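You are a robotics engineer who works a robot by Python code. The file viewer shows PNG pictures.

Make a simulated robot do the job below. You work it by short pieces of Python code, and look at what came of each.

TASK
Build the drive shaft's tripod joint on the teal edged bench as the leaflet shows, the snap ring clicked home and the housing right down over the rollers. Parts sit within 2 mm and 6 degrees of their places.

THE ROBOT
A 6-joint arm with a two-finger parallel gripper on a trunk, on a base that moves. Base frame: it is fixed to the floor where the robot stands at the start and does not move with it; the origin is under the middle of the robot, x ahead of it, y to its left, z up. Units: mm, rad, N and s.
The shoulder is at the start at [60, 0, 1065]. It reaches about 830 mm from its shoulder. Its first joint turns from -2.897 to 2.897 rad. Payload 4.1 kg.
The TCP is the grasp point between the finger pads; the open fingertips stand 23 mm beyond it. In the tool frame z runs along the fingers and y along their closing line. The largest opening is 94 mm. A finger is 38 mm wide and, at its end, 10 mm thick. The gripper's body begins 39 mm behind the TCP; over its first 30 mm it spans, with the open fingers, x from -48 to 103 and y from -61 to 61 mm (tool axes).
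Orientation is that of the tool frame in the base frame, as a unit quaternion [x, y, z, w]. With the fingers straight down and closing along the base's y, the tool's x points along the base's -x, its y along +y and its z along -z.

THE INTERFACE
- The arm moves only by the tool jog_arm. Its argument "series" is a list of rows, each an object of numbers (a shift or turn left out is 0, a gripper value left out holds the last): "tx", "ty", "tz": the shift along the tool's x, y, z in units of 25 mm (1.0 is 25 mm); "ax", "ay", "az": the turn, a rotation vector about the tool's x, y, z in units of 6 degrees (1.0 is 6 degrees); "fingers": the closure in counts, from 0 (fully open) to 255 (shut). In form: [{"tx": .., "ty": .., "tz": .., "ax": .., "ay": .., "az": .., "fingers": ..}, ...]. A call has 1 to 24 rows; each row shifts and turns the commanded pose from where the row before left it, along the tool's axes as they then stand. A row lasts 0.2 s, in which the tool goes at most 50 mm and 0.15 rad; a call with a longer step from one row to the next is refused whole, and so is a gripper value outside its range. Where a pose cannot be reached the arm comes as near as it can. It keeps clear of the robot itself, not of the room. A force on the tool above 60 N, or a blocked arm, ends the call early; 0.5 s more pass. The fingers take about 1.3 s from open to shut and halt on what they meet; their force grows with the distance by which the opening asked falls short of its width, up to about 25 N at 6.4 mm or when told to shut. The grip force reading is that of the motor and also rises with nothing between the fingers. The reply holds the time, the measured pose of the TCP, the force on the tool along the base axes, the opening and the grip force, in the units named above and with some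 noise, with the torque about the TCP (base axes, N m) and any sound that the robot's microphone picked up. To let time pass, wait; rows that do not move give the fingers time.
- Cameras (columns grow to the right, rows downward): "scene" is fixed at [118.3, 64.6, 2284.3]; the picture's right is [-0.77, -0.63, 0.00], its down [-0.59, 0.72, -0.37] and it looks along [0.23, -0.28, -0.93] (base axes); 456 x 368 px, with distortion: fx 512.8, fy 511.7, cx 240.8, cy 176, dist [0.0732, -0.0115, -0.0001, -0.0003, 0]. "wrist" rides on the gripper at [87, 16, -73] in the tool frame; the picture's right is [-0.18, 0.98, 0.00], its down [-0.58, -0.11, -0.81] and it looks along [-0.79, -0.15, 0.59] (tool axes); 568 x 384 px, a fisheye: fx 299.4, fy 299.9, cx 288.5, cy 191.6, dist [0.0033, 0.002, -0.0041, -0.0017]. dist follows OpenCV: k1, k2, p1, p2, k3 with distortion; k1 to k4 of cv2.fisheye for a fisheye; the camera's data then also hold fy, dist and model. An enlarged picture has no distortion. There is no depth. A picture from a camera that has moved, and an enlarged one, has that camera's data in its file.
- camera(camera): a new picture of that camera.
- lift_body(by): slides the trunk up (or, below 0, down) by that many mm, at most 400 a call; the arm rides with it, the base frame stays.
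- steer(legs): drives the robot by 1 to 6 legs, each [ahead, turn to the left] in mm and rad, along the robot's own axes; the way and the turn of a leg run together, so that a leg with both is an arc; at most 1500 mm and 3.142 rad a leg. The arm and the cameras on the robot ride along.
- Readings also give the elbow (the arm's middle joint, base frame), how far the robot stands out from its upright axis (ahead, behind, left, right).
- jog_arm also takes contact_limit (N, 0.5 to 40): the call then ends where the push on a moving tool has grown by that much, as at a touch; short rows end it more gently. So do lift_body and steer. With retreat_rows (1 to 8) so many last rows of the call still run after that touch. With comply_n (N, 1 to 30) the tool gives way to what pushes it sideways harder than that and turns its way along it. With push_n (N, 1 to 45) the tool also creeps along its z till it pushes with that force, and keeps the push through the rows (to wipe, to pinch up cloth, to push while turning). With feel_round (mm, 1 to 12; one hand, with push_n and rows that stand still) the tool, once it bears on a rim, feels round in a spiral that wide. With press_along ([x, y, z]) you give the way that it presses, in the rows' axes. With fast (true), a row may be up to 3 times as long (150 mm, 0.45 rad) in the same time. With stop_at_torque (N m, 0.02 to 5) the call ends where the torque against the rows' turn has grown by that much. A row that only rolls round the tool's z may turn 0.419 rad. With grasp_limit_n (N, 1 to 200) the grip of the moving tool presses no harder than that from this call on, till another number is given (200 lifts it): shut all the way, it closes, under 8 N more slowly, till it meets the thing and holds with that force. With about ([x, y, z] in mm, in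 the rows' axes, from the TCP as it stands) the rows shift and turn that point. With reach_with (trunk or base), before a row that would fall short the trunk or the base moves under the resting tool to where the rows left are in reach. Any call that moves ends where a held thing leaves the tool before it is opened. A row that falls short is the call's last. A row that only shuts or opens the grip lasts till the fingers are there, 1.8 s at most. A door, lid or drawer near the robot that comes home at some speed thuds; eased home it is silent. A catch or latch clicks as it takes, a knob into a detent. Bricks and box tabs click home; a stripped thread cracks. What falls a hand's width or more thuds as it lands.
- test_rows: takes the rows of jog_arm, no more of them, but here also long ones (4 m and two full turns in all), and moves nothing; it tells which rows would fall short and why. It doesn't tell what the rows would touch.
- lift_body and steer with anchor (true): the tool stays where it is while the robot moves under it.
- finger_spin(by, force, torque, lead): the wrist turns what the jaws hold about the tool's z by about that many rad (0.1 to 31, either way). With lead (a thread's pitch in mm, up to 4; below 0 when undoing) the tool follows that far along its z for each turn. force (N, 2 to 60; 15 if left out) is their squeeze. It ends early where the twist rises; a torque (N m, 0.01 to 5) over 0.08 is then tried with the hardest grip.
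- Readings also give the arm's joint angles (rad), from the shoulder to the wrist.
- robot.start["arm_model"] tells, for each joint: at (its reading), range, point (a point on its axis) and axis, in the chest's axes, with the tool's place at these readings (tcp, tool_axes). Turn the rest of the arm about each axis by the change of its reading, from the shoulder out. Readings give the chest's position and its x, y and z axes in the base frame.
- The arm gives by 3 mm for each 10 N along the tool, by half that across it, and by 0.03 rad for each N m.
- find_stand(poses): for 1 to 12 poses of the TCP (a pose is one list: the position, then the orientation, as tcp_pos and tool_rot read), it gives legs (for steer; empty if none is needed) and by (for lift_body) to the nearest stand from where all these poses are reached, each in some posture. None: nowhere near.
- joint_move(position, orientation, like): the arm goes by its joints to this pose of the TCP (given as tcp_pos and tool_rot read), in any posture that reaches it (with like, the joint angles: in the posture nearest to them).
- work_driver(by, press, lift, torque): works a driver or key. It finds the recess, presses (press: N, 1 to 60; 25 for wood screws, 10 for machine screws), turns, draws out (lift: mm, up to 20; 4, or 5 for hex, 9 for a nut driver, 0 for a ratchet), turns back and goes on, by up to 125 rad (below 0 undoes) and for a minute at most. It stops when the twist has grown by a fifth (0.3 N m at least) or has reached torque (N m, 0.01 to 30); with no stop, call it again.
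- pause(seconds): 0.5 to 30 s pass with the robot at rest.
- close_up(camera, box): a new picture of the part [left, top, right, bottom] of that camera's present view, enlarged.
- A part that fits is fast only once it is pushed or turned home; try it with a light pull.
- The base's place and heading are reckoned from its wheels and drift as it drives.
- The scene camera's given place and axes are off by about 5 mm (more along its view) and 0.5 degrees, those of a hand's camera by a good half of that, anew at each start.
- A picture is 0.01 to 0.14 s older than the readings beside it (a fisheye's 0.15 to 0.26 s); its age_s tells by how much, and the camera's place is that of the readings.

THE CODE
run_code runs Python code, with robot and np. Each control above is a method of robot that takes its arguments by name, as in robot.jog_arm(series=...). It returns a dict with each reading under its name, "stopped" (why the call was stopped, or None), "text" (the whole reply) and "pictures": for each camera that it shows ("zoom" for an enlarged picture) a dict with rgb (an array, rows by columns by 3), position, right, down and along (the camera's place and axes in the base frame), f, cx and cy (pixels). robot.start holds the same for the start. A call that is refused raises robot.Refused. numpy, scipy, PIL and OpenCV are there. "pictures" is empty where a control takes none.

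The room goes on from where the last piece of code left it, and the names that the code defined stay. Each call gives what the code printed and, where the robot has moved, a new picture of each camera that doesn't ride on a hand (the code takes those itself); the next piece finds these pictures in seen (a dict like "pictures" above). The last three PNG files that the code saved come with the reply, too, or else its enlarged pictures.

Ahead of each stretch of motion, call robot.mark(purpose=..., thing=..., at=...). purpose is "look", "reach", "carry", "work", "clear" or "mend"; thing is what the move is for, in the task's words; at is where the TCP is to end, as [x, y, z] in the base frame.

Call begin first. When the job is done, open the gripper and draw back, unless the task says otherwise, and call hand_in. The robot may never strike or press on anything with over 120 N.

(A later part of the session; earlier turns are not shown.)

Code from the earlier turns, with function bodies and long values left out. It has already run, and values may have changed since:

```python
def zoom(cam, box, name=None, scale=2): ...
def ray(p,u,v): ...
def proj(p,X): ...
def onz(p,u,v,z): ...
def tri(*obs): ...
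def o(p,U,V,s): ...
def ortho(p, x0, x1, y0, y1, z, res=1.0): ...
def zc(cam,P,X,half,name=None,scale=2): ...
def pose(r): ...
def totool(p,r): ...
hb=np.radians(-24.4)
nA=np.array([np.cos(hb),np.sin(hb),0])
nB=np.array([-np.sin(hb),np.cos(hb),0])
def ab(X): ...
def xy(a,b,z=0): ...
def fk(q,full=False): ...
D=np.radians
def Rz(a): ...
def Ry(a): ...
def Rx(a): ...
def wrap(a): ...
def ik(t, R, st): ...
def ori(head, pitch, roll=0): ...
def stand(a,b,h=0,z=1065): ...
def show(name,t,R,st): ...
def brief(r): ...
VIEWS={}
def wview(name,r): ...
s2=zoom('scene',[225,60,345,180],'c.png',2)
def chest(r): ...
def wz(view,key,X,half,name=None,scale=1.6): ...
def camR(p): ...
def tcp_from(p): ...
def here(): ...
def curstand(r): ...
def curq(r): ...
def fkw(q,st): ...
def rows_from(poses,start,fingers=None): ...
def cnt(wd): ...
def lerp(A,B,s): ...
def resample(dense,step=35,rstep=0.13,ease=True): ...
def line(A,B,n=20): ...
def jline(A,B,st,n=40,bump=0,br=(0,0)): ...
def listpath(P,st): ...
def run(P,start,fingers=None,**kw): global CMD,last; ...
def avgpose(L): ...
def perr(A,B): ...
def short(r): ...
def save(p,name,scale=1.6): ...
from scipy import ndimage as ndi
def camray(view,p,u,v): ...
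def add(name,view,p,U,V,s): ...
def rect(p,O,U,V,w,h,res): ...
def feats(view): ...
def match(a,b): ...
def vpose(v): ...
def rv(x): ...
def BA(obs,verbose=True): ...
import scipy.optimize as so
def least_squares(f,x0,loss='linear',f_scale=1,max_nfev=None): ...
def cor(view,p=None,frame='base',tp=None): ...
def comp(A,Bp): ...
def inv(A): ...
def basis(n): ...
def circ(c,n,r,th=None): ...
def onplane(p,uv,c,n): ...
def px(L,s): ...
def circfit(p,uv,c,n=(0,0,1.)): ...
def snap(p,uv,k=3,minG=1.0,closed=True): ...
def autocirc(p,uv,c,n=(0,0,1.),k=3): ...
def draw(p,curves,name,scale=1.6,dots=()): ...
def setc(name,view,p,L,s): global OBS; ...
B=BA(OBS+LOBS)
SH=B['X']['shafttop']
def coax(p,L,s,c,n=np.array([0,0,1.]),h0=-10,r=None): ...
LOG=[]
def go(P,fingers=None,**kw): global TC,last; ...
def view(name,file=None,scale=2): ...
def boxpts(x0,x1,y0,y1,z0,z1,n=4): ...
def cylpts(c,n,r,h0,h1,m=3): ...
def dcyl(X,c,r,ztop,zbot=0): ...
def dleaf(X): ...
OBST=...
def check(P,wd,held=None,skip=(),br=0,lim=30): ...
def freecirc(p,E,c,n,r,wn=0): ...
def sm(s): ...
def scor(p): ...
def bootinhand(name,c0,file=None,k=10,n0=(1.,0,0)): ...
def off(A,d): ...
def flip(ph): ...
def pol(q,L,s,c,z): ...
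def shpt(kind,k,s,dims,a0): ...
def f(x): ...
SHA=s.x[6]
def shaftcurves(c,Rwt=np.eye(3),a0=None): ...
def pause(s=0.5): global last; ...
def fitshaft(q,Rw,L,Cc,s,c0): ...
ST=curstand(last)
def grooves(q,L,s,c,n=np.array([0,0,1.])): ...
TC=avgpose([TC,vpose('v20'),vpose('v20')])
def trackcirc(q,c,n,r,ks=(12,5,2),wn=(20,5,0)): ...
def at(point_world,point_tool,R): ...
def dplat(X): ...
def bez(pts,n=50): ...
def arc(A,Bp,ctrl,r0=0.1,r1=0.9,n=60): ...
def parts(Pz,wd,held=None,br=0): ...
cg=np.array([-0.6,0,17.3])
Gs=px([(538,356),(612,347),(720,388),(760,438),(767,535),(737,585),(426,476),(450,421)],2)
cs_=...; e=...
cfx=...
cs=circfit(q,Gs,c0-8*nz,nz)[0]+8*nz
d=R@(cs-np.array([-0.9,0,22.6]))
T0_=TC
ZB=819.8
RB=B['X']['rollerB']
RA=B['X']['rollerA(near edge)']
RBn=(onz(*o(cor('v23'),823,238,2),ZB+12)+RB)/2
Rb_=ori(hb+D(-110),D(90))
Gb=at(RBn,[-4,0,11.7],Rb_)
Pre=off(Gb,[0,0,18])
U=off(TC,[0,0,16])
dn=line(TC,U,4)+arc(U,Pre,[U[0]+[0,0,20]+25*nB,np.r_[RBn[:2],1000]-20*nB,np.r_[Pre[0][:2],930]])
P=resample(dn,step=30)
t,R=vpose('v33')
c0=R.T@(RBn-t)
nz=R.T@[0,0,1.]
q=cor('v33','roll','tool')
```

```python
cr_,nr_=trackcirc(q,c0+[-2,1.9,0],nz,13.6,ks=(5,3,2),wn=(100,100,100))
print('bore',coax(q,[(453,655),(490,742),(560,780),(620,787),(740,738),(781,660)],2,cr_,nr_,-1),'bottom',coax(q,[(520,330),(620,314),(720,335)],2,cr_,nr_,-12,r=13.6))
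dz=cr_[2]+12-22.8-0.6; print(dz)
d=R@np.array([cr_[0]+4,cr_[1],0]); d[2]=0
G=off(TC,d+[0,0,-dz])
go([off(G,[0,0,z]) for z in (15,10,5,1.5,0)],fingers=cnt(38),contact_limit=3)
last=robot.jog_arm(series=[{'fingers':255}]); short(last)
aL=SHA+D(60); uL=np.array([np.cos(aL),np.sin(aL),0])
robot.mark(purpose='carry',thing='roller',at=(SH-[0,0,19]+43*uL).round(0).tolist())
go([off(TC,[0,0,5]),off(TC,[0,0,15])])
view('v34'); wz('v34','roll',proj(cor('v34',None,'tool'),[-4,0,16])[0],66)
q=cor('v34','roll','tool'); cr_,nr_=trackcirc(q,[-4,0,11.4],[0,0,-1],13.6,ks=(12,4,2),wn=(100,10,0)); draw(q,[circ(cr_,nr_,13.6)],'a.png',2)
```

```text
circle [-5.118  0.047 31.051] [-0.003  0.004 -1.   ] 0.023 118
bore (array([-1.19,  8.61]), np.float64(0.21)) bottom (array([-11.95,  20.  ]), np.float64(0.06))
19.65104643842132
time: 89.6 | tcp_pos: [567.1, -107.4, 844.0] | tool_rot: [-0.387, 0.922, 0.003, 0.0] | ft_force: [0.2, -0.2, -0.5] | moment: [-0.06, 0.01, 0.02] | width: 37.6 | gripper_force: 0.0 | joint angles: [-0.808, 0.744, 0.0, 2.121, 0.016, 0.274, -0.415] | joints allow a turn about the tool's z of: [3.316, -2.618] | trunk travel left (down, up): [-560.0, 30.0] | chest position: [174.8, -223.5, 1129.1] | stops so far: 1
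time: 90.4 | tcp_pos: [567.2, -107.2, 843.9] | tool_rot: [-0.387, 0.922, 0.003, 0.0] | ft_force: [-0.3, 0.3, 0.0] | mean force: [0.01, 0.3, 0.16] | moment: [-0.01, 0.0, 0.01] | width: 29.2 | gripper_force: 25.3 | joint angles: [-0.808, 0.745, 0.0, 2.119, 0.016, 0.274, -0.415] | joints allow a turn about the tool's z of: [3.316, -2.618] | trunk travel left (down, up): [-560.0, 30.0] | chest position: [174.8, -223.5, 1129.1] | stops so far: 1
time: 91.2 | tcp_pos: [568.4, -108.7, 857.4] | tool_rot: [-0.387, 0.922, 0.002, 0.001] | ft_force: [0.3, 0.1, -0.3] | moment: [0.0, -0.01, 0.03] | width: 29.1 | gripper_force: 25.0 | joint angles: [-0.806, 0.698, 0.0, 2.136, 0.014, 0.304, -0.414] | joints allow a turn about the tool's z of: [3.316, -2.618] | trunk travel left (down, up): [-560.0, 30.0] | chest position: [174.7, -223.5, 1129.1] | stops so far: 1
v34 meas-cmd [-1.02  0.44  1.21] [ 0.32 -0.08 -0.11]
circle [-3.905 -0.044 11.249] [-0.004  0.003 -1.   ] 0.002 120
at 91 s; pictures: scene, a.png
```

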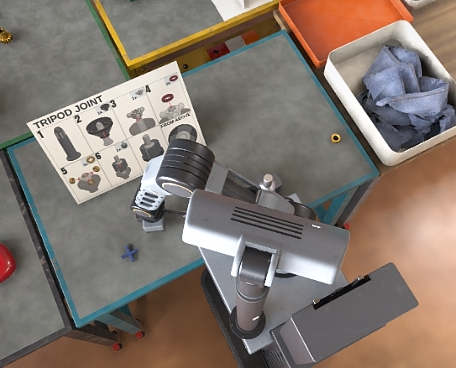

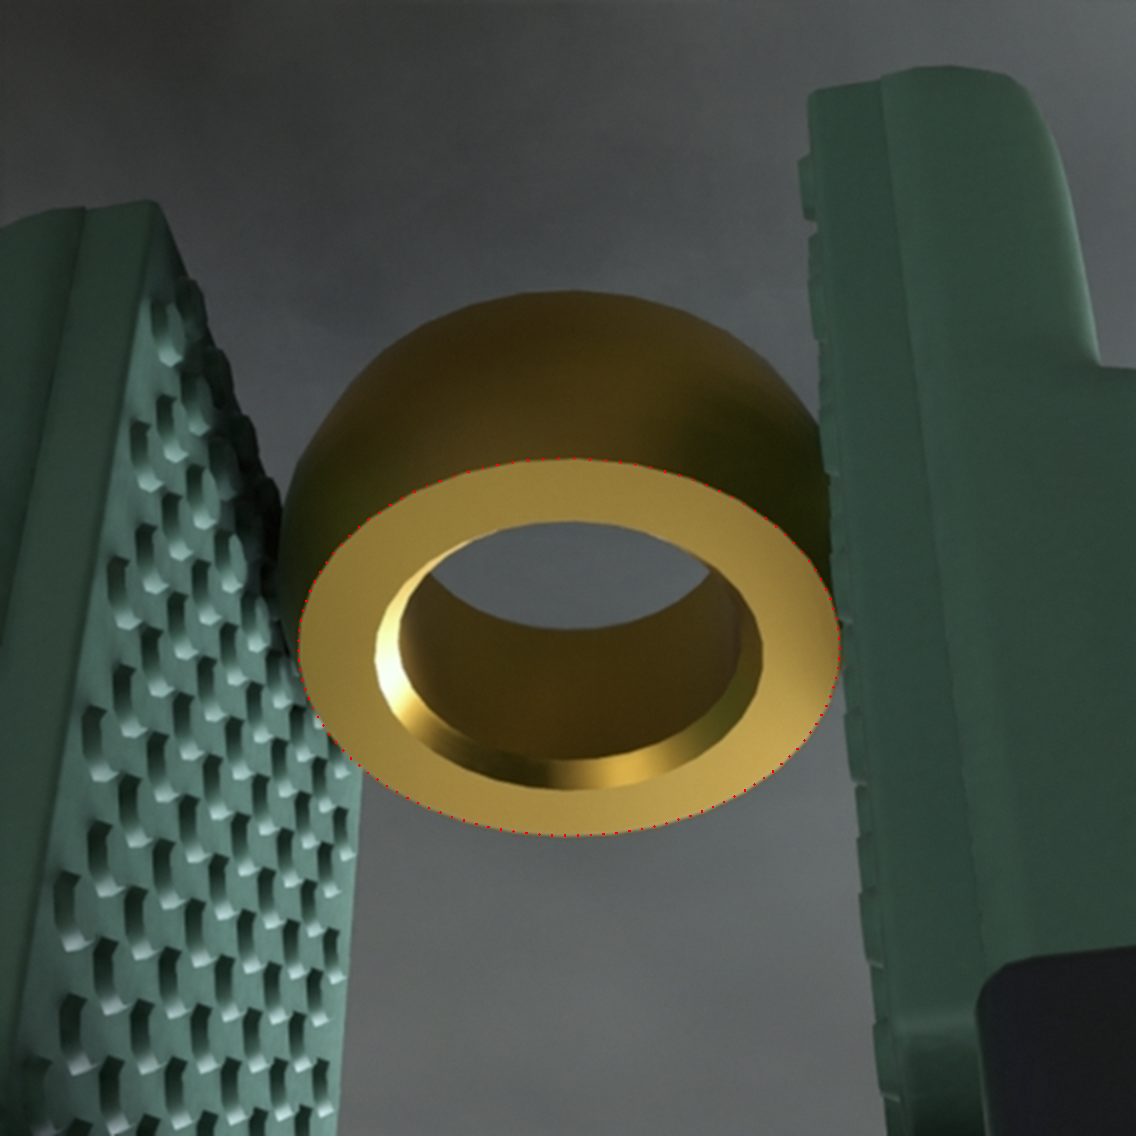

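```python
SPC=SH-[0,0,19]
def rollerpose(a,rad,c,n,head_up=True):
    # tool pose that puts the held roller's inner face at radius rad on the trunnion at angle a
    u=np.array([np.cos(a),np.sin(a),0]); ax_t=-np.array(n)/np.linalg.norm(n)
    y_t=np.array([0,1.,0])-ax_t*ax_t[1]; y_t/=np.linalg.norm(y_t)
    Rw=ori(a+np.pi,0)@np.c_[np.cross(y_t,ax_t),y_t,ax_t].T
    return at(SPC+rad*u,c+12*ax_t,Rw)
Pre=rollerpose(aL,46,cr_,nr_)
dn=jline(TC,Pre,ST,n=60,bump=18)
P=resample(dn,step=30,rstep=0.14); RPTS=cylpts(cr_,-nr_,15,0,12); check(P+[rollerpose(aL,20.3,cr_,nr_)],30,RPTS,lim=45); listpath(P[::3]+P[-1:],ST)
tr=robot.test_rows(series=rows_from(P+[rollerpose(aL,20.3,cr_,nr_)],TC))['text']; print(tr)
```

```text
rows 14 joint margin 10.4 {('finger', 'bench'): (10.5, 1), ('finger', 'shaft'): (13.3, 13), ('finger', 'block'): (27.4, 8), ('finger', 'boot'): (-5.3, 8), ('finger', 'spider'): (-8.3, 13), ('body', 'boot'): (36.2, 13), ('cam', 'spider'): (43.2, 3), ('held', 'bench'): (11.3, 1), ('held', 'shaft'): (8.3, 13), ('held', 'block'): (32.8, 7), ('held', 'boot'): (-2.6, 9), ('held', 'spider'): (-9.3, 13)}
tcp [559. 130. 856.] wr [ 565.  140. 1033.] cam [514.  50. 940.] ([-46, 41, 121, -2, 22, -23], 26)
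tcp [544.  88. 866.] wr [ 573.  159. 1025.] cam [525.  38. 979.] ([-47, 44, 117, -12, 45, -21], 30)
tcp [550.  48. 890.] wr [ 579.  178. 1008.] cam [ 545.   44. 1014.] ([-48, 48, 111, -23, 67, -18], 36)
tcp [571.  28. 921.] wr [584. 195. 979.] cam [ 563.   71. 1038.] ([-49, 54, 106, -33, 88, -16], 27)
tcp [590.  31. 949.] wr [586. 208. 949.] cam [ 570.  108. 1044.] ([-50, 60, 101, -42, 105, -13], 10)
tcp [590.  31. 949.] wr [586. 208. 949.] cam [ 570.  108. 1044.] ([-50, 60, 101, -42, 105, -13], 10)
every row is in reach
at 91 s; pictures: scene
```

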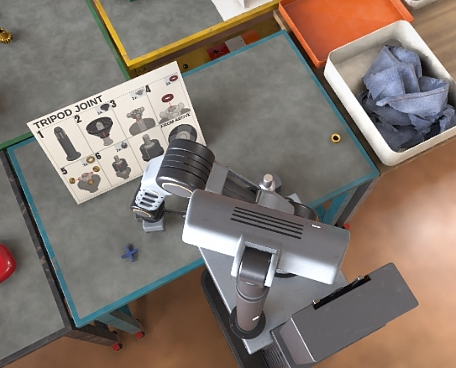

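```python
def mincl(P,wd,held=None,skip=(),br=0):
    m=1e9; mm=999
    for Pz in P:
        s=ik(*Pz,ST); mm=min(mm,np.degrees(s[br][1]) if s else -999)
        for k,X in parts(Pz,wd,held,br).items():
            for n,f in OBST.items():
                if n not in skip: m=min(m,f(X).min())
    return m,mm
def safe_go(P,wd,held=None,skip=(),need=7,first=0,**kw):
    check(P[first:],wd,held,skip,lim=25); m,mm=mincl(P[first:],wd,held,skip)
    tr=robot.test_rows(series=rows_from(P if len(P)<=24 else P[1::2]+P[-1:],TC))['text']
    assert m>need and mm>2 and tr.startswith('every row'),(m,mm,tr)
    return go(P,**kw)
dn=arc(TC,Pre,[TC[0]+[0,0,55],Pre[0]+55*uL+[0,0,4]],r0=-0.15,r1=1.0)
P=resample(dn,step=30,rstep=0.14)
safe_go(P+[Pre,Pre],30,RPTS)
def trcurves(c,Rw,a):
    u=Rw.T@[np.cos(a),np.sin(a),0]; nz=Rw.T@[0,0,1.]
    return [circ(c+33.45*u,u,6.5),circ(c+31.45*u,u,8.44),circ(c+20.2*u,u,10.45),circ(c+19*nz,nz,6.48),circ(c+11*nz,nz,17.5)]
view('v35','b.png'); t,R=vpose('v35'); c0=R.T@(SPC-t); print(c0)
wz('v35','tr',proj(cor('v35',None,'tool'),c0-[-4,0,22])[0],70)
wz('v35','roll',proj(cor('v35',None,'tool'),[-4,0,16])[0],66)
cr_,nr_=trackcirc(cor('v35','roll','tool'),cr_,nr_,13.6,ks=(5,3,2),wn=(10,0,0))
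q=cor('v35','tr','tool'); draw(q,trcurves(c0,R,aL),'a.png',2)
```

```text
rows 15 joint margin 10.0 {('finger', 'bench'): (20.7, 0), ('finger', 'boot'): (9.3, 12), ('finger', 'spider'): (14.0, 12), ('held', 'bench'): (21.0, 0), ('held', 'boot'): (9.2, 12), ('held', 'spider'): (12.1, 12)}
time: 94.3 | tcp_pos: [549.1, -214.7, 949.1] | tool_rot: [-0.39, 0.593, -0.389, -0.587] | ft_force: [0.3, 0.1, -0.9] | mean force: [-0.04, -0.24, -0.14] | moment: [0.01, -0.01, 0.0] | width: 29.1 | gripper_force: 24.9 | joint angles: [-0.88, 1.04, 0.0, 1.759, -0.726, 1.822, -0.222] | joints allow a turn about the tool's z of: [3.142, -2.793] | trunk travel left (down, up): [-560.0, 30.0] | chest position: [174.8, -223.5, 1129.1] | stops so far: 1
v35 meas-cmd [-0.42  1.13  1.12] [ 0.16 -0.23 -0.03]
[-4.513 -1.073 70.146]
circle [-3.839 -0.008 11.175] [-0.006  0.003 -1.   ] 0.023 116
at 94 s; pictures: scene, b.png, a.png
```

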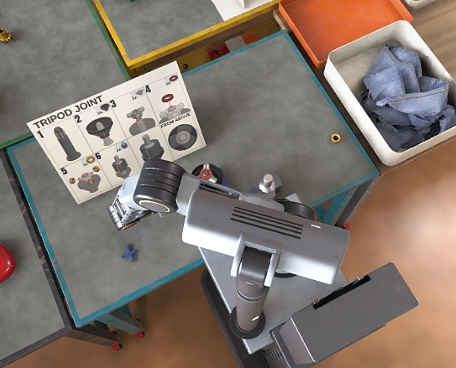

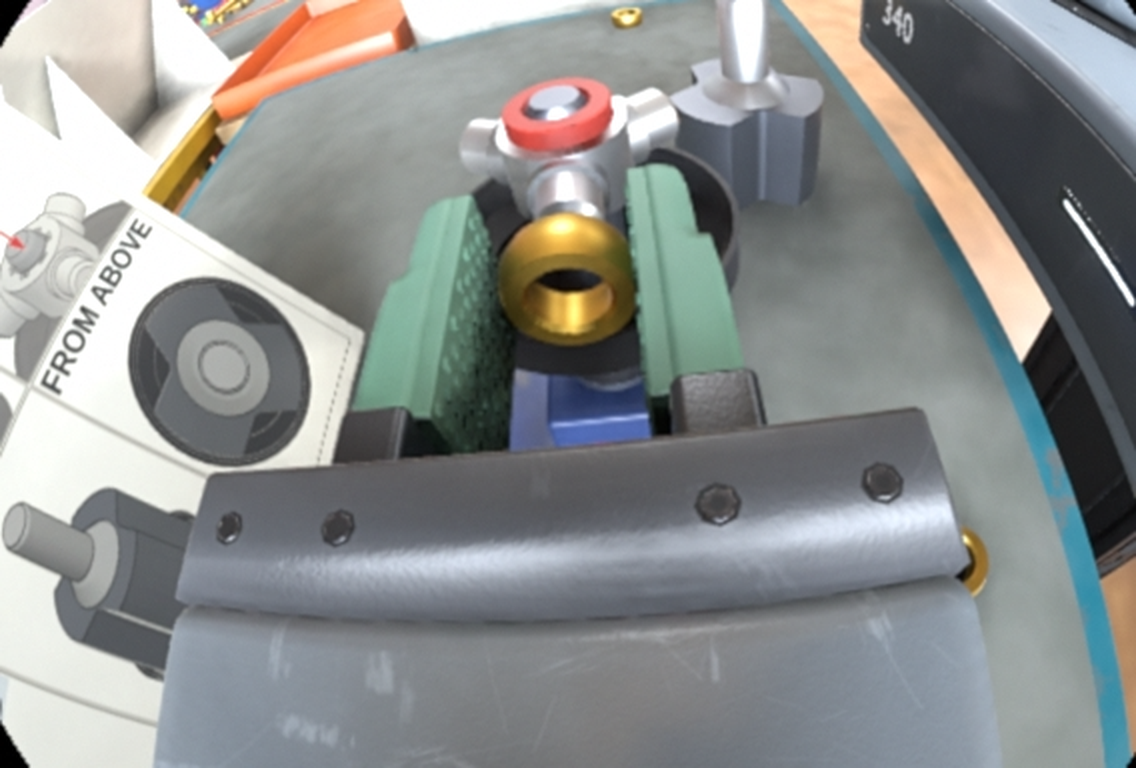

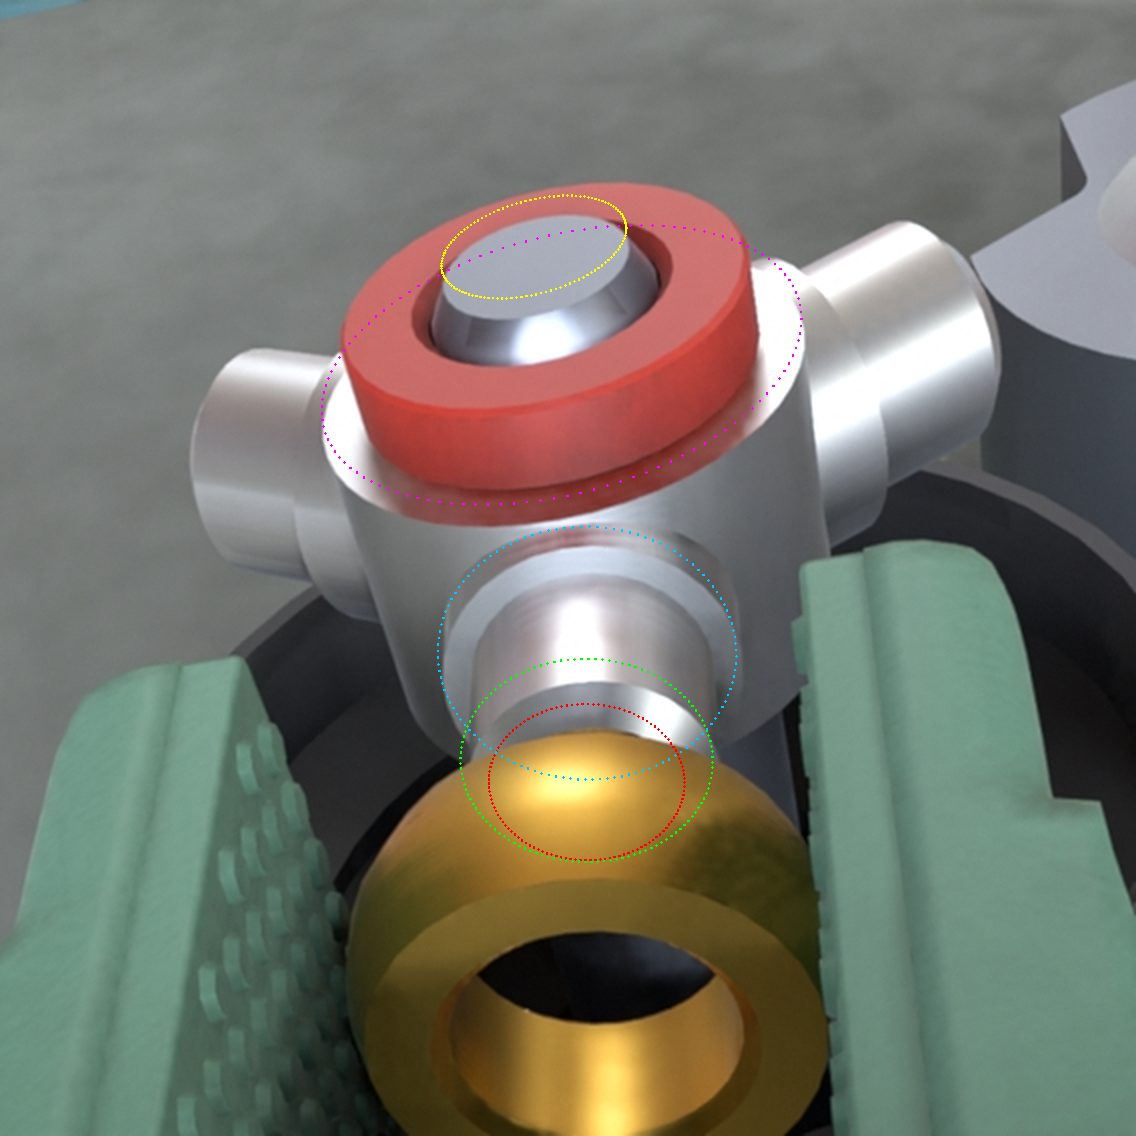

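```python
def trmodel(c,Rw,a):
    u=Rw.T@[np.cos(a),np.sin(a),0]; nz=Rw.T@[0,0,1.]; v=np.cross(nz,u)
    def arcp(cc,e1,e2,r,a0,a1,n): th=np.radians(np.linspace(a0,a1,n)); return cc+r*(np.outer(np.cos(th),e1)+np.outer(np.sin(th),e2))
    return [arcp(c+19*nz,u,v,6.48,-175,175,50),arcp(c+11*nz,u,v,17.5,-100,100,50),arcp(c+31.45*u,nz,v,8.44,-65,65,30),arcp(c+20.2*u,nz,v,10.45,-85,85,30)]
def modelfit(q,fun,x0,prior,search=16):
    im=ndi.gaussian_filter(q['rgb'].astype(float),(1,1,0)); g=np.sqrt(sum(ndi.sobel(im[...,i],0)**2+ndi.sobel(im[...,i],1)**2 for i in range(3))); g=np.sqrt(g)
    uv=np.vstack([proj(q,C) for C in fun(x0)]); best=max(((ndi.map_coordinates(g,[uv[:,1]+dv,uv[:,0]+du],order=1).mean(),du,dv) for du in range(-search,search+1) for dv in range(-search,search+1)))
    shf=np.array(best[1:],float); x=np.array(x0,float)
    for k in (4,3,2):
        ES=[snap(q,proj(q,C)+shf,k,closed=False) for C in fun(x)]; shf=0
        def f(y):
            out=[]
            for C,E in zip(fun(y),ES):
                if not len(E): continue
                U=proj(q,C); i=np.clip(np.linalg.norm(E[:,None]-((U[1:]+U[:-1])/2)[None],axis=2).argmin(1),0,len(U)-2); T=U[i+1]-U[i]; T/=np.linalg.norm(T,axis=1)[:,None]; W=E-U[i]
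                out.append(T[:,0]*W[:,1]-T[:,1]*W[:,0])
            return np.r_[np.concatenate(out),(y-x0)/prior]
        s=so.least_squares(f,x); s=so.least_squares(f,s.x,loss='cauchy',f_scale=0.5); x=s.x
    print('fit',x,'med px',np.median(np.abs(s.fun)).round(2),[len(E) for E in ES]); return x
def trfit(name,a,file='a.png'):
    t,R=vpose(name); c0=R.T@(SPC-t); q=cor(name,'tr','tool')
    x=modelfit(q,lambda y:trmodel(y[:3],R,a+D(y[3])),np.r_[c0,0],np.array([1,1,1,1.]))
    draw(q,trcurves(x[:3],R,a+D(x[3])),file,1.6)
    u=R.T@[np.cos(a+D(x[3])),np.sin(a+D(x[3])),0]; tip=x[:3]+31.45*u; face=cr_-12*nr_
    dd=tip-face; gap=-dd@u; lat=dd+gap*u
    print('pred',c0,'lateral (tool)',lat,'gap to chamfer end',gap.round(2),'to seat',(gap+11.25).round(2),'axis diff deg',np.degrees(np.cross(nr_,u)))
    return R@lat,gap,R@u,R@np.cross(nr_,u)
lat,gap,uw,rot=trfit('v35',aL)
```

```text
fit [-5.032 -1.034 68.472  0.769] med px 0.23 [49, 50, 30, 30]
pred [-4.513 -1.073 70.146] lateral (tool) [-1.622 -0.22   0.009] gap to chamfer end 13.85 to seat 25.1 axis diff deg [ 0.792  0.111 -0.004]
at 94 s; pictures: a.png
```

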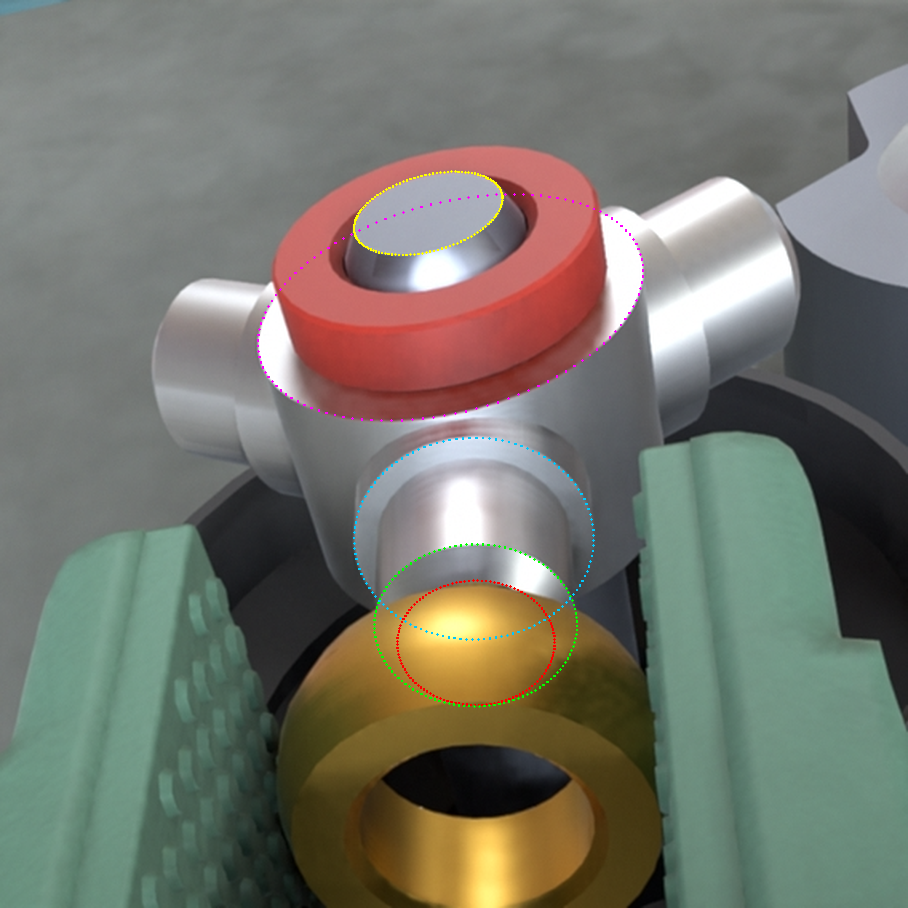

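```python
def adjust(lat,rot,adv,uw):
    piv=TC[0]+TC[1]@(cr_-12*nr_); Q=rv(rot)
    return (piv+Q@(TC[0]-piv)+lat-adv*uw,Q@TC[1])
A1=adjust(lat,rot,gap-3.5,uw)
go([lerp(TC,A1,0.55),A1,A1,A1])
aL2=aL+D(0.77)
def trview(name):
    view(name); t,R=vpose(name); c0=R.T@(SPC-t); wz(name,'tr',proj(cor(name,None,'tool'),c0-[-2,0,22])[0],72)
trview('v36'); lat,gap,uw,rot=trfit('v36',aL2)
```

```text
time: 95.2 | tcp_pos: [544.4, -224.3, 947.5] | tool_rot: [-0.394, 0.591, -0.392, -0.585] | ft_force: [-0.6, -0.2, -1.3] | mean force: [0.05, -0.49, -0.67] | moment: [0.02, 0.01, -0.02] | width: 29.1 | gripper_force: 25.1 | joint angles: [-0.867, 1.035, 0.0, 1.794, -0.747, 1.796, -0.208] | joints allow a turn about the tool's z of: [3.142, -2.793] | trunk travel left (down, up): [-560.0, 30.0] | chest position: [174.8, -223.5, 1129.1] | stops so far: 1
v36 meas-cmd [-1.19  0.85  0.25] [ 0.26 -0.23 -0.09]
fit [-2.303 -0.025 57.346 -0.094] med px 0.25 [49, 50, 17, 30]
pred [-2.087 -0.856 59.247] lateral (tool) [ 1.209  0.114 -0.009] gap to chamfer end 2.73 to seat 13.98 axis diff deg [-0.023  0.087  0.   ]
at 95 s; pictures: scene, a.png
```

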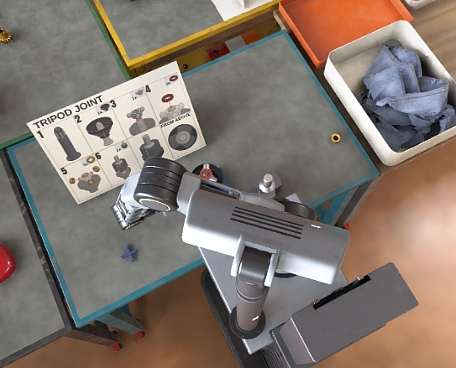

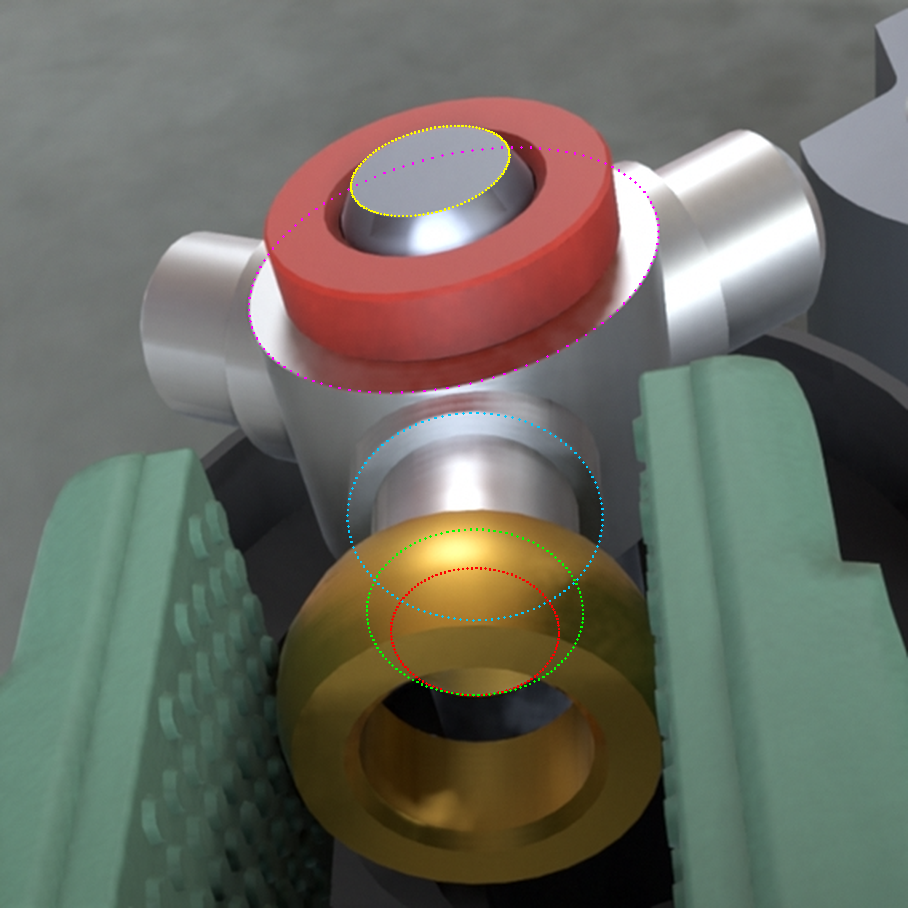

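```python
P=[adjust(0.9*lat,rot*0,s,uw) for s in (0.7,2,4,6.5,9,11.5,13,14,15,16)]
go(P,contact_limit=6)
def rollcheck(name,a):
    global cr_,nr_
    trview(name); wz(name,'roll',proj(cor(name,None,'tool'),cr_+[0,0,5])[0],66)
    q=cor(name,'roll','tool'); cr_,nr_=trackcirc(q,cr_,nr_,13.6,ks=(8,3,2),wn=(5,0,0)); draw(q,[circ(cr_,nr_,13.6)],'b.png')
    return trfit(name,a)
lat,gap,uw,rot=rollcheck('v37',aL2)
```

```text
time: 97.4 | tcp_pos: [538.3, -239.5, 947.2] | tool_rot: [-0.394, 0.59, -0.393, -0.584] | ft_force: [0.7, 1.6, 0.1] | moment: [-0.04, -0.03, -0.02] | width: 29.1 | gripper_force: 25.3 | joint angles: [-0.843, 1.018, 0.0, 1.84, -0.768, 1.77, -0.192] | joints allow a turn about the tool's z of: [3.142, -2.793] | trunk travel left (down, up): [-560.0, 30.0] | chest position: [174.8, -223.3, 1129.1] | stops so far: 1
v37 meas-cmd [-0.51  0.89  0.14] [ 0.25 -0.25 -0.  ]
circle [-3.797 -0.002 11.128] [-0.006  0.003 -1.   ] 0.026 116
fit [-3.728 -0.232 43.497  0.519] med px 0.23 [49, 41, 30, 10]
pred [-3.186 -0.225 43.55 ] lateral (tool) [-0.156  0.042  0.002] gap to chamfer end -11.08 to seat 0.17 axis diff deg [ 0.518  0.062 -0.003]
at 97 s; pictures: scene, b.png, a.png
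```

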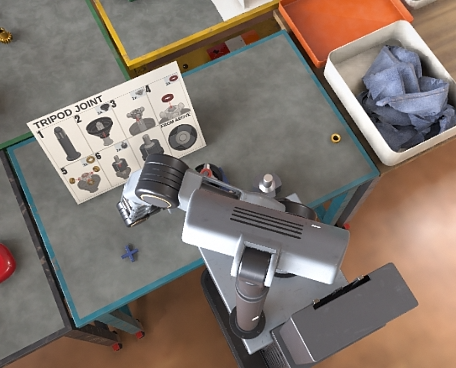

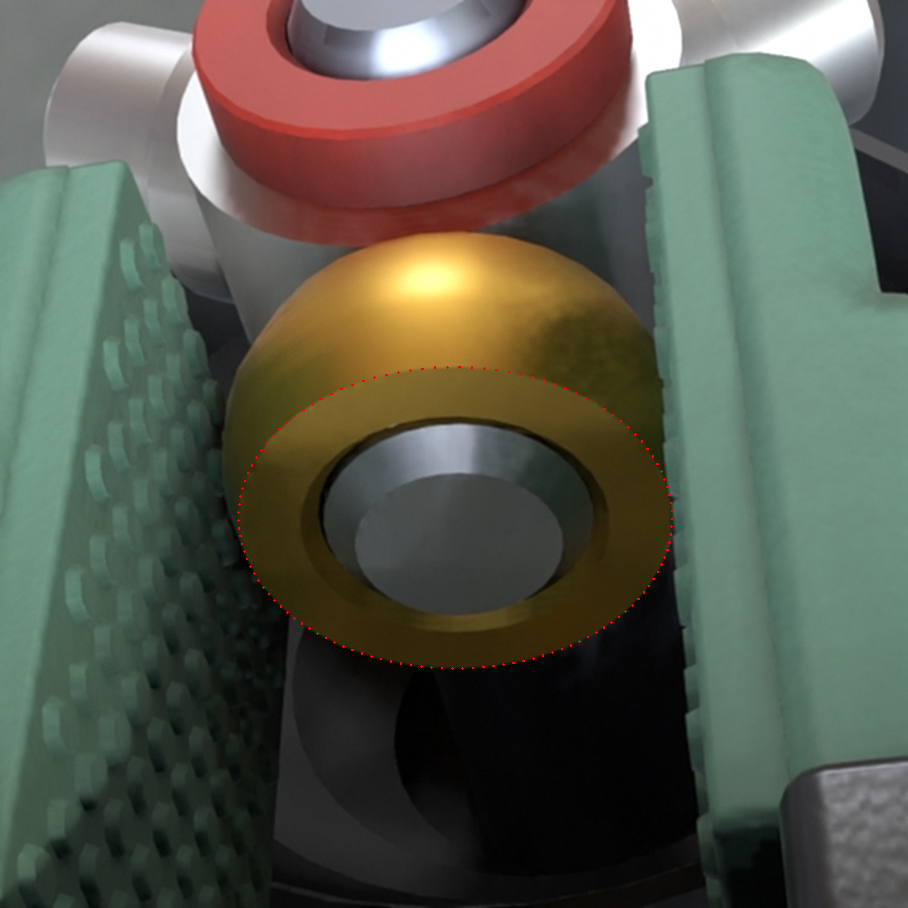

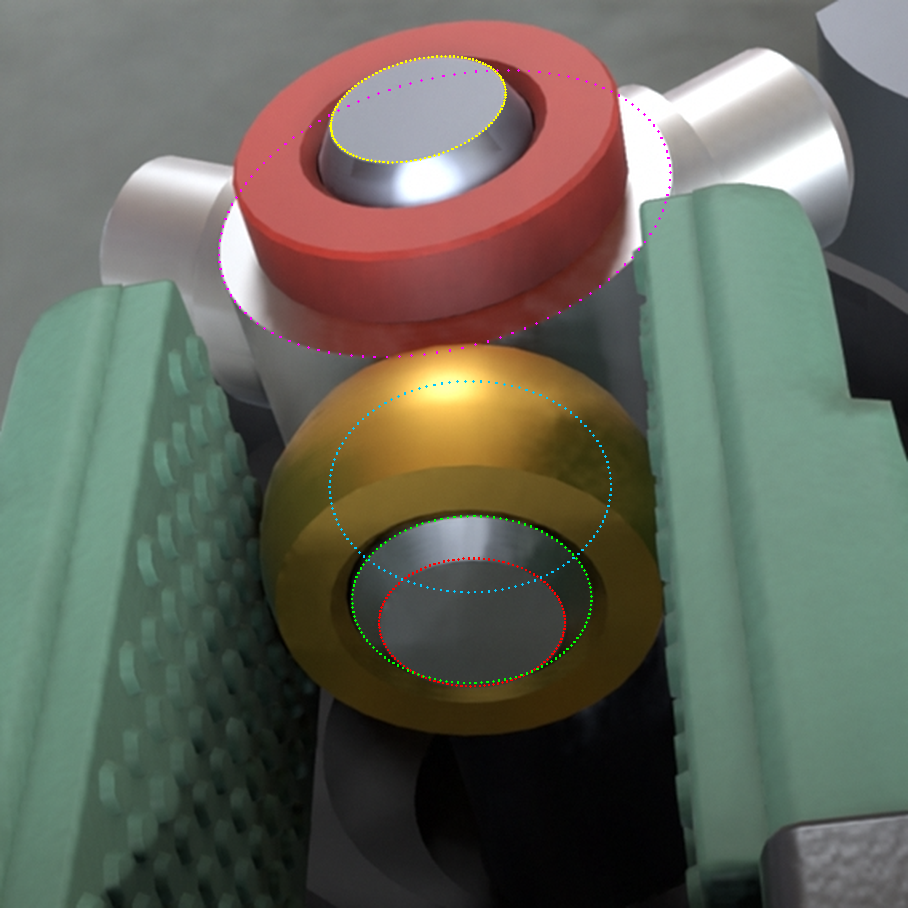

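```python
robot.mark(purpose='clear',thing='roller',at=(TC[0]+22*uw).round(0).tolist())
go([TC,off(TC,6*uw),off(TC,15*uw+[0,0,3]),off(TC,22*uw+[0,0,12])],fingers=cnt(46))
trview('v38'); save(VIEWS['v38']['z']['tr'],'a.png')
for T_,r_ in LOG+[(None,robot.start)]:
    t,R,PP,AA=fk(curq(r_),True); so_=r_['stands out']
    for nm,dv,val in (('ahead',np.array([1.,0,0]),so_[0]),('left',np.array([0,1.,0]),so_[2]),('right',np.array([0,-1.,0]),so_[3])):
        e=val-PP[4]@dv
        if e<70 and val>270: print(nm,'ext',round(e,1),'axis.d',round(AA[4]@dv,2),'forearm.d',round(AA[3]@dv,2),'z.d',round(R[:,2]@dv,2),'x.d',round(R[:,0]@dv,2))
r1=VIEWS['v1']['r']; t,R,PP,AA=fk(curq(r1),True); st1=curstand(r1); Rb=Rz(st1[2]); Wc=Rb@PP[4]+[st1[0],st1[1],st1[3]]; Ax=Rb@AA[4]
q=scor(s2); draw(q,[circ(Wc+Ax*h,Ax,36) for h in (-30,30)],'b.png',2)
print(ab(B['X']['leafletcorner']))
Lp=np.array([v for k,v in B['X'].items() if k[0]=='L']); Lab=np.array([ab(x) for x in Lp]); print(np.polyfit(Lab[:,2]-825,Lab[:,0],1))
```

```text
time: 99.2 | tcp_pos: [546.0, -219.5, 960.5] | tool_rot: [-0.394, 0.591, -0.392, -0.585] | ft_force: [-0.1, 0.3, -0.3] | moment: [-0.04, -0.01, 0.02] | width: 46.1 | gripper_force: 0.1 | joint angles: [-0.878, 0.998, 0.0, 1.801, -0.74, 1.819, -0.225] | joints allow a turn about the tool's z of: [3.142, -2.793] | trunk travel left (down, up): [-560.0, 30.0] | chest position: [174.7, -223.5, 1129.1] | stops so far: 1
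v38 meas-cmd [-1.8   0.93  1.59] [ 0.27 -0.29 -0.08]
right ext 60.0 axis.d 0.63 forearm.d 0.2 z.d -0.74 x.d 0.0
right ext 60.9 axis.d 0.62 forearm.d 0.23 z.d -0.74 x.d -0.0
right ext 56.1 axis.d 0.39 forearm.d 0.26 z.d -0.9 x.d -0.35
right ext 62.2 axis.d 0.56 forearm.d 0.3 z.d -0.73 x.d -0.05
right ext 60.2 axis.d 0.6 forearm.d 0.24 z.d -0.74 x.d -0.0
right ext 61.2 axis.d 0.6 forearm.d 0.24 z.d -0.74 x.d -0.0
right ext 61.3 axis.d 0.6 forearm.d 0.24 z.d -0.74 x.d -0.0
right ext 60.2 axis.d 0.57 forearm.d 0.24 z.d -0.77 x.d -0.31
ahead ext 57.6 axis.d 0.87 forearm.d 0.42 z.d -0.34 x.d 0.0
ahead ext 57.3 axis.d 0.89 forearm.d 0.36 z.d -0.33 x.d 0.01
ahead ext 56.3 axis.d 0.9 forearm.d 0.33 z.d -0.34 x.d 0.0
ahead ext 55.9 axis.d 0.9 forearm.d 0.34 z.d -0.34 x.d 0.0
ahead ext 57.5 axis.d 0.88 forearm.d 0.41 z.d -0.33 x.d 0.01
ahead ext 50.4 axis.d 0.37 forearm.d 0.81 z.d 0.0 x.d -0.96
right ext 57.3 axis.d -0.93 forearm.d 0.32 z.d 0.01 x.d -0.28
ahead ext 50.9 axis.d 0.37 forearm.d 0.85 z.d -0.0 x.d -0.96
right ext 56.4 axis.d -0.93 forearm.d 0.34 z.d 0.0 x.d -0.27
ahead ext 50.7 axis.d 0.37 forearm.d 0.85 z.d -0.0 x.d -0.96
right ext 54.3 axis.d -0.93 forearm.d 0.34 z.d 0.0 x.d -0.26
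ahead ext 50.6 axis.d 0.37 forearm.d 0.84 z.d -0.0 x.d -0.96
right ext 54.8 axis.d -0.93 forearm.d 0.34 z.d 0.0 x.d -0.26
ahead ext 54.3 axis.d -0.28 forearm.d 0.57 z.d -0.0 x.d -0.49
ahead ext 54.7 axis.d -0.29 forearm.d 0.49 z.d -0.0 x.d -0.5
ahead ext 54.8 axis.d -0.29 forearm.d 0.49 z.d -0.0 x.d -0.5
ahead ext 55.2 axis.d -0.3 forearm.d 0.43 z.d 0.0 x.d -0.49
ahead ext 55.4 axis.d -0.26 forearm.d 0.55 z.d 0.0 x.d -0.49
ahead ext 52.7 axis.d 0.54 forearm.d 0.12 z.d -0.0 x.d 0.08
ahead ext 51.6 axis.d 0.54 forearm.d 0.09 z.d -0.0 x.d 0.07
ahead ext 53.6 axis.d 0.55 forearm.d 0.13 z.d -0.0 x.d 0.07
ahead ext 54.0 axis.d -0.3 forearm.d 0.54 z.d -0.0 x.d 0.08
ahead ext 53.7 axis.d -0.31 forearm.d 0.48 z.d 0.0 x.d 0.07
ahead ext 54.1 axis.d -0.3 forearm.d 0.48 z.d 0.0 x.d 0.07
ahead ext 53.2 axis.d -0.3 forearm.d 0.48 z.d -0.0 x.d 0.08
ahead ext 55.6 axis.d -0.71 forearm.d 0.22 z.d -0.0 x.d -0.36
left ext 55.6 axis.d 0.7 forearm.d 0.22 z.d 0.01 x.d -0.93
ahead ext 55.9 axis.d -0.71 forearm.d 0.19 z.d -0.0 x.d -0.36
left ext 55.3 axis.d 0.7 forearm.d 0.2 z.d 0.01 x.d -0.93
ahead ext 55.3 axis.d -0.71 forearm.d 0.21 z.d -0.0 x.d -0.36
left ext 55.9 axis.d 0.7 forearm.d 0.22 z.d 0.01 x.d -0.93
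ahead ext 48.9 axis.d -0.97 forearm.d 0.21 z.d 0.01 x.d -0.0
left ext 42.0 axis.d -0.01 forearm.d 0.26 z.d -1.0 x.d -0.01
ahead ext 51.0 axis.d -0.98 forearm.d 0.2 z.d 0.02 x.d -0.0
left ext 42.1 axis.d -0.02 forearm.d 0.23 z.d -1.0 x.d -0.01
ahead ext 50.7 axis.d -0.98 forearm.d 0.19 z.d 0.02 x.d -0.0
left ext 42.2 axis.d -0.02 forearm.d 0.21 z.d -1.0 x.d -0.01
ahead ext 50.8 axis.d -0.97 forearm.d 0.21 z.d 0.02 x.d -0.0
left ext 42.8 axis.d -0.02 forearm.d 0.26 z.d -1.0 x.d -0.01
ahead ext 51.7 axis.d -0.56 forearm.d 0.83 z.d 0.0 x.d -1.0
[726.957 -94.184 827.533]
[  0.581 723.884]
at 99 s; pictures: scene, a.png, b.png
```

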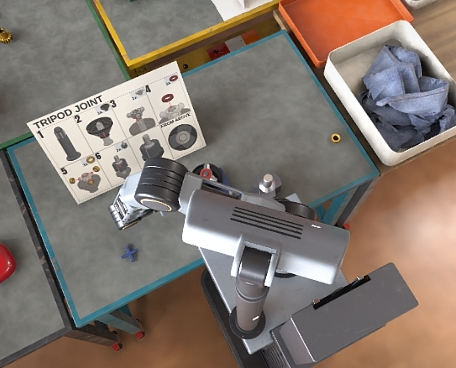

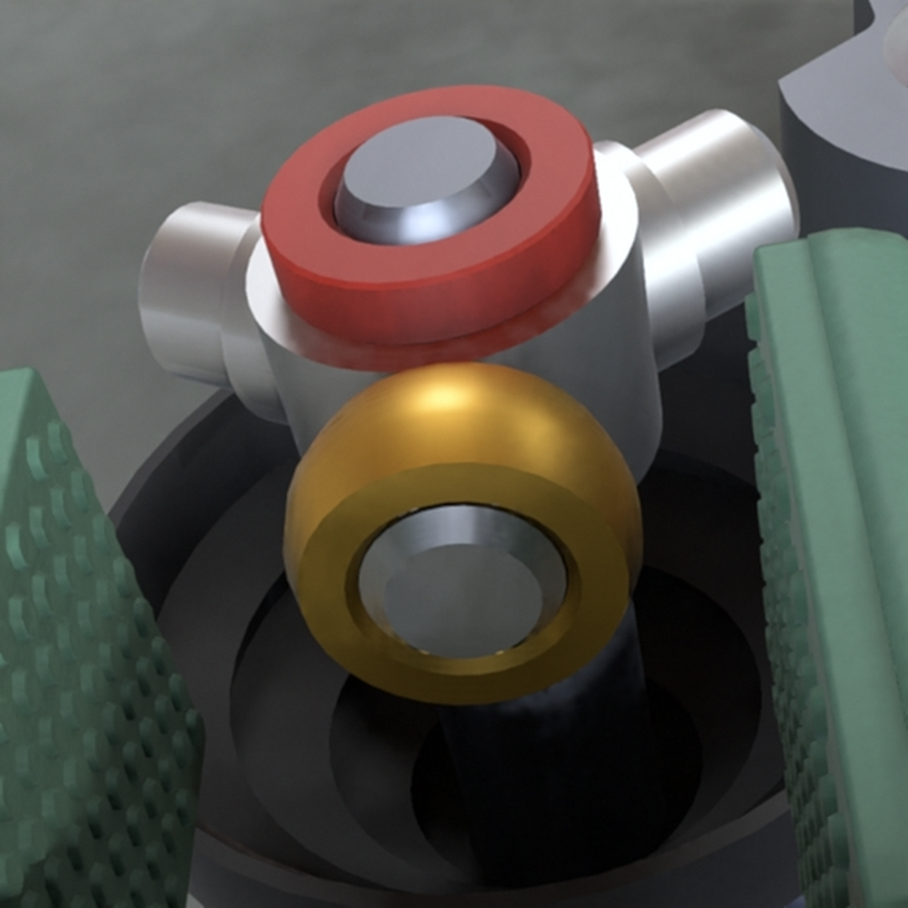

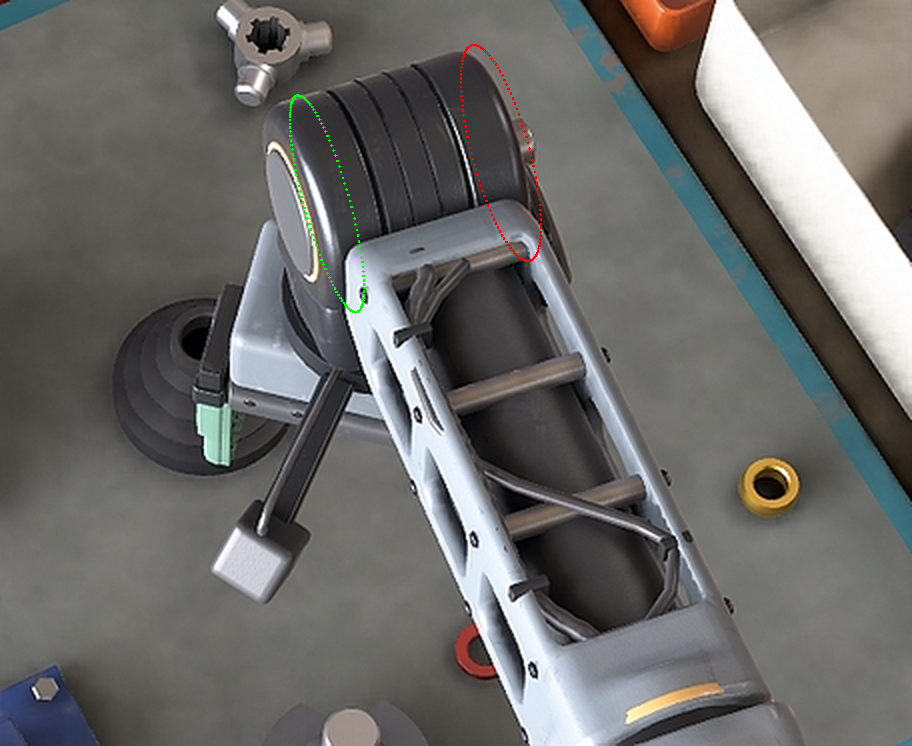

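```python
def dleaf(X):
    a=X@nA; b=X@nB; d1=-(a-724)*np.sin(D(60))+(X[:,2]-825)*np.cos(D(60)); d=np.c_[d1,-94.5-b,X[:,2]-1092]
    return np.where((d>0).any(1),np.linalg.norm(np.maximum(d,0),axis=1),d.max(1))
OBST['leaflet']=dleaf
aL2=aL+D(1.0); aF=aL2-D(120); aN=aL2+D(120)
def uvec(a): return np.array([np.cos(a),np.sin(a),0])
edge=np.array([xy(724+0.581*(z-825),-94.2,z) for z in np.arange(825,1090,2.)])
for p,x0,d1 in ((7,3,3.9),(10,5,3.5),(15,6,2.6)):
    Pz=at(SPC+26.2*uvec(aF),[x0,0,23-d1],ori(aF+np.pi,D(p)))
    s=ik(*Pz,ST); _,_,PP,AA=fk(s[0][0],True); Rb=Rz(ST[2]); Wc=Rb@PP[4]+[ST[0],ST[1],ST[3]]; Ax=Rb@AA[4]
    h=(edge-Wc)@Ax; r_=np.linalg.norm(edge-Wc-np.outer(h,Ax),axis=1); a_=np.abs(h)-42; b_=r_-42
    print(p,'wrist to leaflet edge',np.where((a_>0)&(b_>0),np.hypot(a_,b_),np.maximum(a_,b_)).min().round(1)); check([Pz],30,skip=('spider','shaft'))
RV=np.array([7.,0,14])
def vpose_at(a,rad,dz=0): return at(SPC+rad*uvec(a)+[0,0,dz],RV,ori(a+np.pi,D(90)))
listpath([vpose_at(aL2,26.2),vpose_at(aL2,50),vpose_at(aF,50),vpose_at(aF,26.2)],ST)
Gv=vpose_at(aL2,26.2); Pre=vpose_at(aL2,29,10)
dn=arc(TC,Pre,[TC[0]+[0,0,22],Pre[0]+[0,0,22]+12*uvec(aL2)],r0=-0.1,r1=0.95)
P=resample(dn,step=25,rstep=0.14); check(P,46,lim=30); print(robot.test_rows(series=rows_from(P+[Gv],TC))['text'])
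```

```text
7 wrist to leaflet edge -4.3
rows 1 joint margin 7.7 {('finger', 'boot'): (1.9, 0), ('body', 'leaflet'): (12.0, 0), ('wrist', 'leaflet'): (-2.4, 0), ('forearm', 'leaflet'): (25.2, 0)}
10 wrist to leaflet edge -3.2
rows 1 joint margin 10.2 {('finger', 'boot'): (-0.0, 0), ('body', 'leaflet'): (15.2, 0), ('wrist', 'leaflet'): (-2.7, 0), ('forearm', 'leaflet'): (29.7, 0)}
15 wrist to leaflet edge -1.1
rows 1 joint margin 14.4 {('finger', 'boot'): (-0.6, 0), ('body', 'leaflet'): (21.1, 0), ('wrist', 'leaflet'): (2.9, 0)}
tcp [590.  -5. 959.] wr [ 590.   -5. 1136.] cam [ 576. -101. 1037.] ([-23, 16, 137, 0, 27, -68], 10)
tcp [589.  18. 959.] wr [ 589.   18. 1136.] cam [ 575.  -77. 1037.] ([-27, 17, 135, 0, 28, -64], 12)
tcp [642. -65. 959.] wr [ 642.  -65. 1136.] cam [ 566.   -5. 1037.] ([-10, 20, 131, 0, 30, 39], 16)
tcp [621. -54. 959.] wr [ 621.  -54. 1136.] cam [ 545.    6. 1037.] ([-13, 18, 134, 0, 28, 41], 13)
rows 13 joint margin 10.1 {('finger', 'shaft'): (16.6, 12), ('finger', 'boot'): (22.6, 0), ('finger', 'spider'): (-5.9, 12)}
every row is in reach
at 99 s; pictures: scene
```

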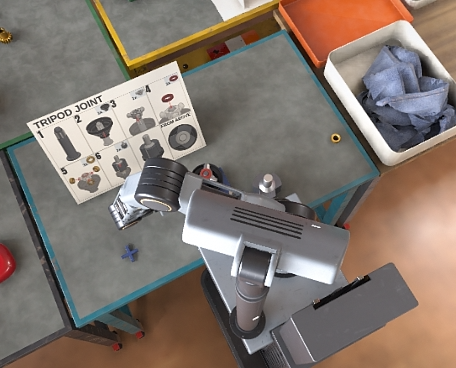

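```python
def dspider(X,rollers=(0,1,2)):
    d=dcyl(X,SH,17.5,961,934)
    for k,a in enumerate((aL2,aF,aN)):
        u=uvec(a); h=(X-SPC)@u; r_=np.linalg.norm(X-SPC-np.outer(h,u),axis=1)
        for h0,h1,rr in ((10,33.5,10.5),(20.2,32.2,15.1)):
            a_=np.maximum(h0-h,h-h1); b_=r_-rr; d=np.minimum(d,np.where((a_>0)&(b_>0),np.hypot(a_,b_),np.maximum(a_,b_)))
    return d
OBST['spider']=dspider
robot.mark(purpose='reach',thing='roller',at=Gv[0].round(0).tolist())
safe_go(P+[Pre,Pre],46,need=6)
view('v39','b.png'); t,R=vpose('v39'); c0=R.T@(SPC-t); print(c0)
wz('v39','tr',proj(cor('v39',None,'tool'),c0+[-10,0,-10])[0],85)
q=cor('v39','tr','tool'); u=R.T@uvec(aL2); draw(q,trcurves(c0,R,aL2)[3:]+[circ(c0+20.2*u,u,13.6)],'a.png',2)
```

```text
rows 15 joint margin 10.1 {('finger', 'shaft'): (16.6, 12), ('finger', 'boot'): (22.6, 0), ('finger', 'spider'): (7.9, 12)}
time: 102.5 | tcp_pos: [534.2, -245.4, 968.8] | tool_rot: [-0.559, 0.829, 0.001, 0.001] | ft_force: [0.4, 0.0, -0.1] | mean force: [0.2, -0.31, -0.28] | moment: [-0.03, 0.01, 0.02] | width: 46.1 | gripper_force: 0.0 | joint angles: [-0.419, 0.244, 0.0, 2.396, 0.003, 0.501, -1.183] | joints allow a turn about the tool's z of: [4.189, -1.745] | trunk travel left (down, up): [-560.0, 30.0] | chest position: [174.9, -223.6, 1129.1] | stops so far: 1
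v39 meas-cmd [-1.46  0.26 -0.08] [ 0.15  0.   -0.07]
[35.75  -1.524 23.832]
at 102 s; pictures: scene, b.png, a.png
```

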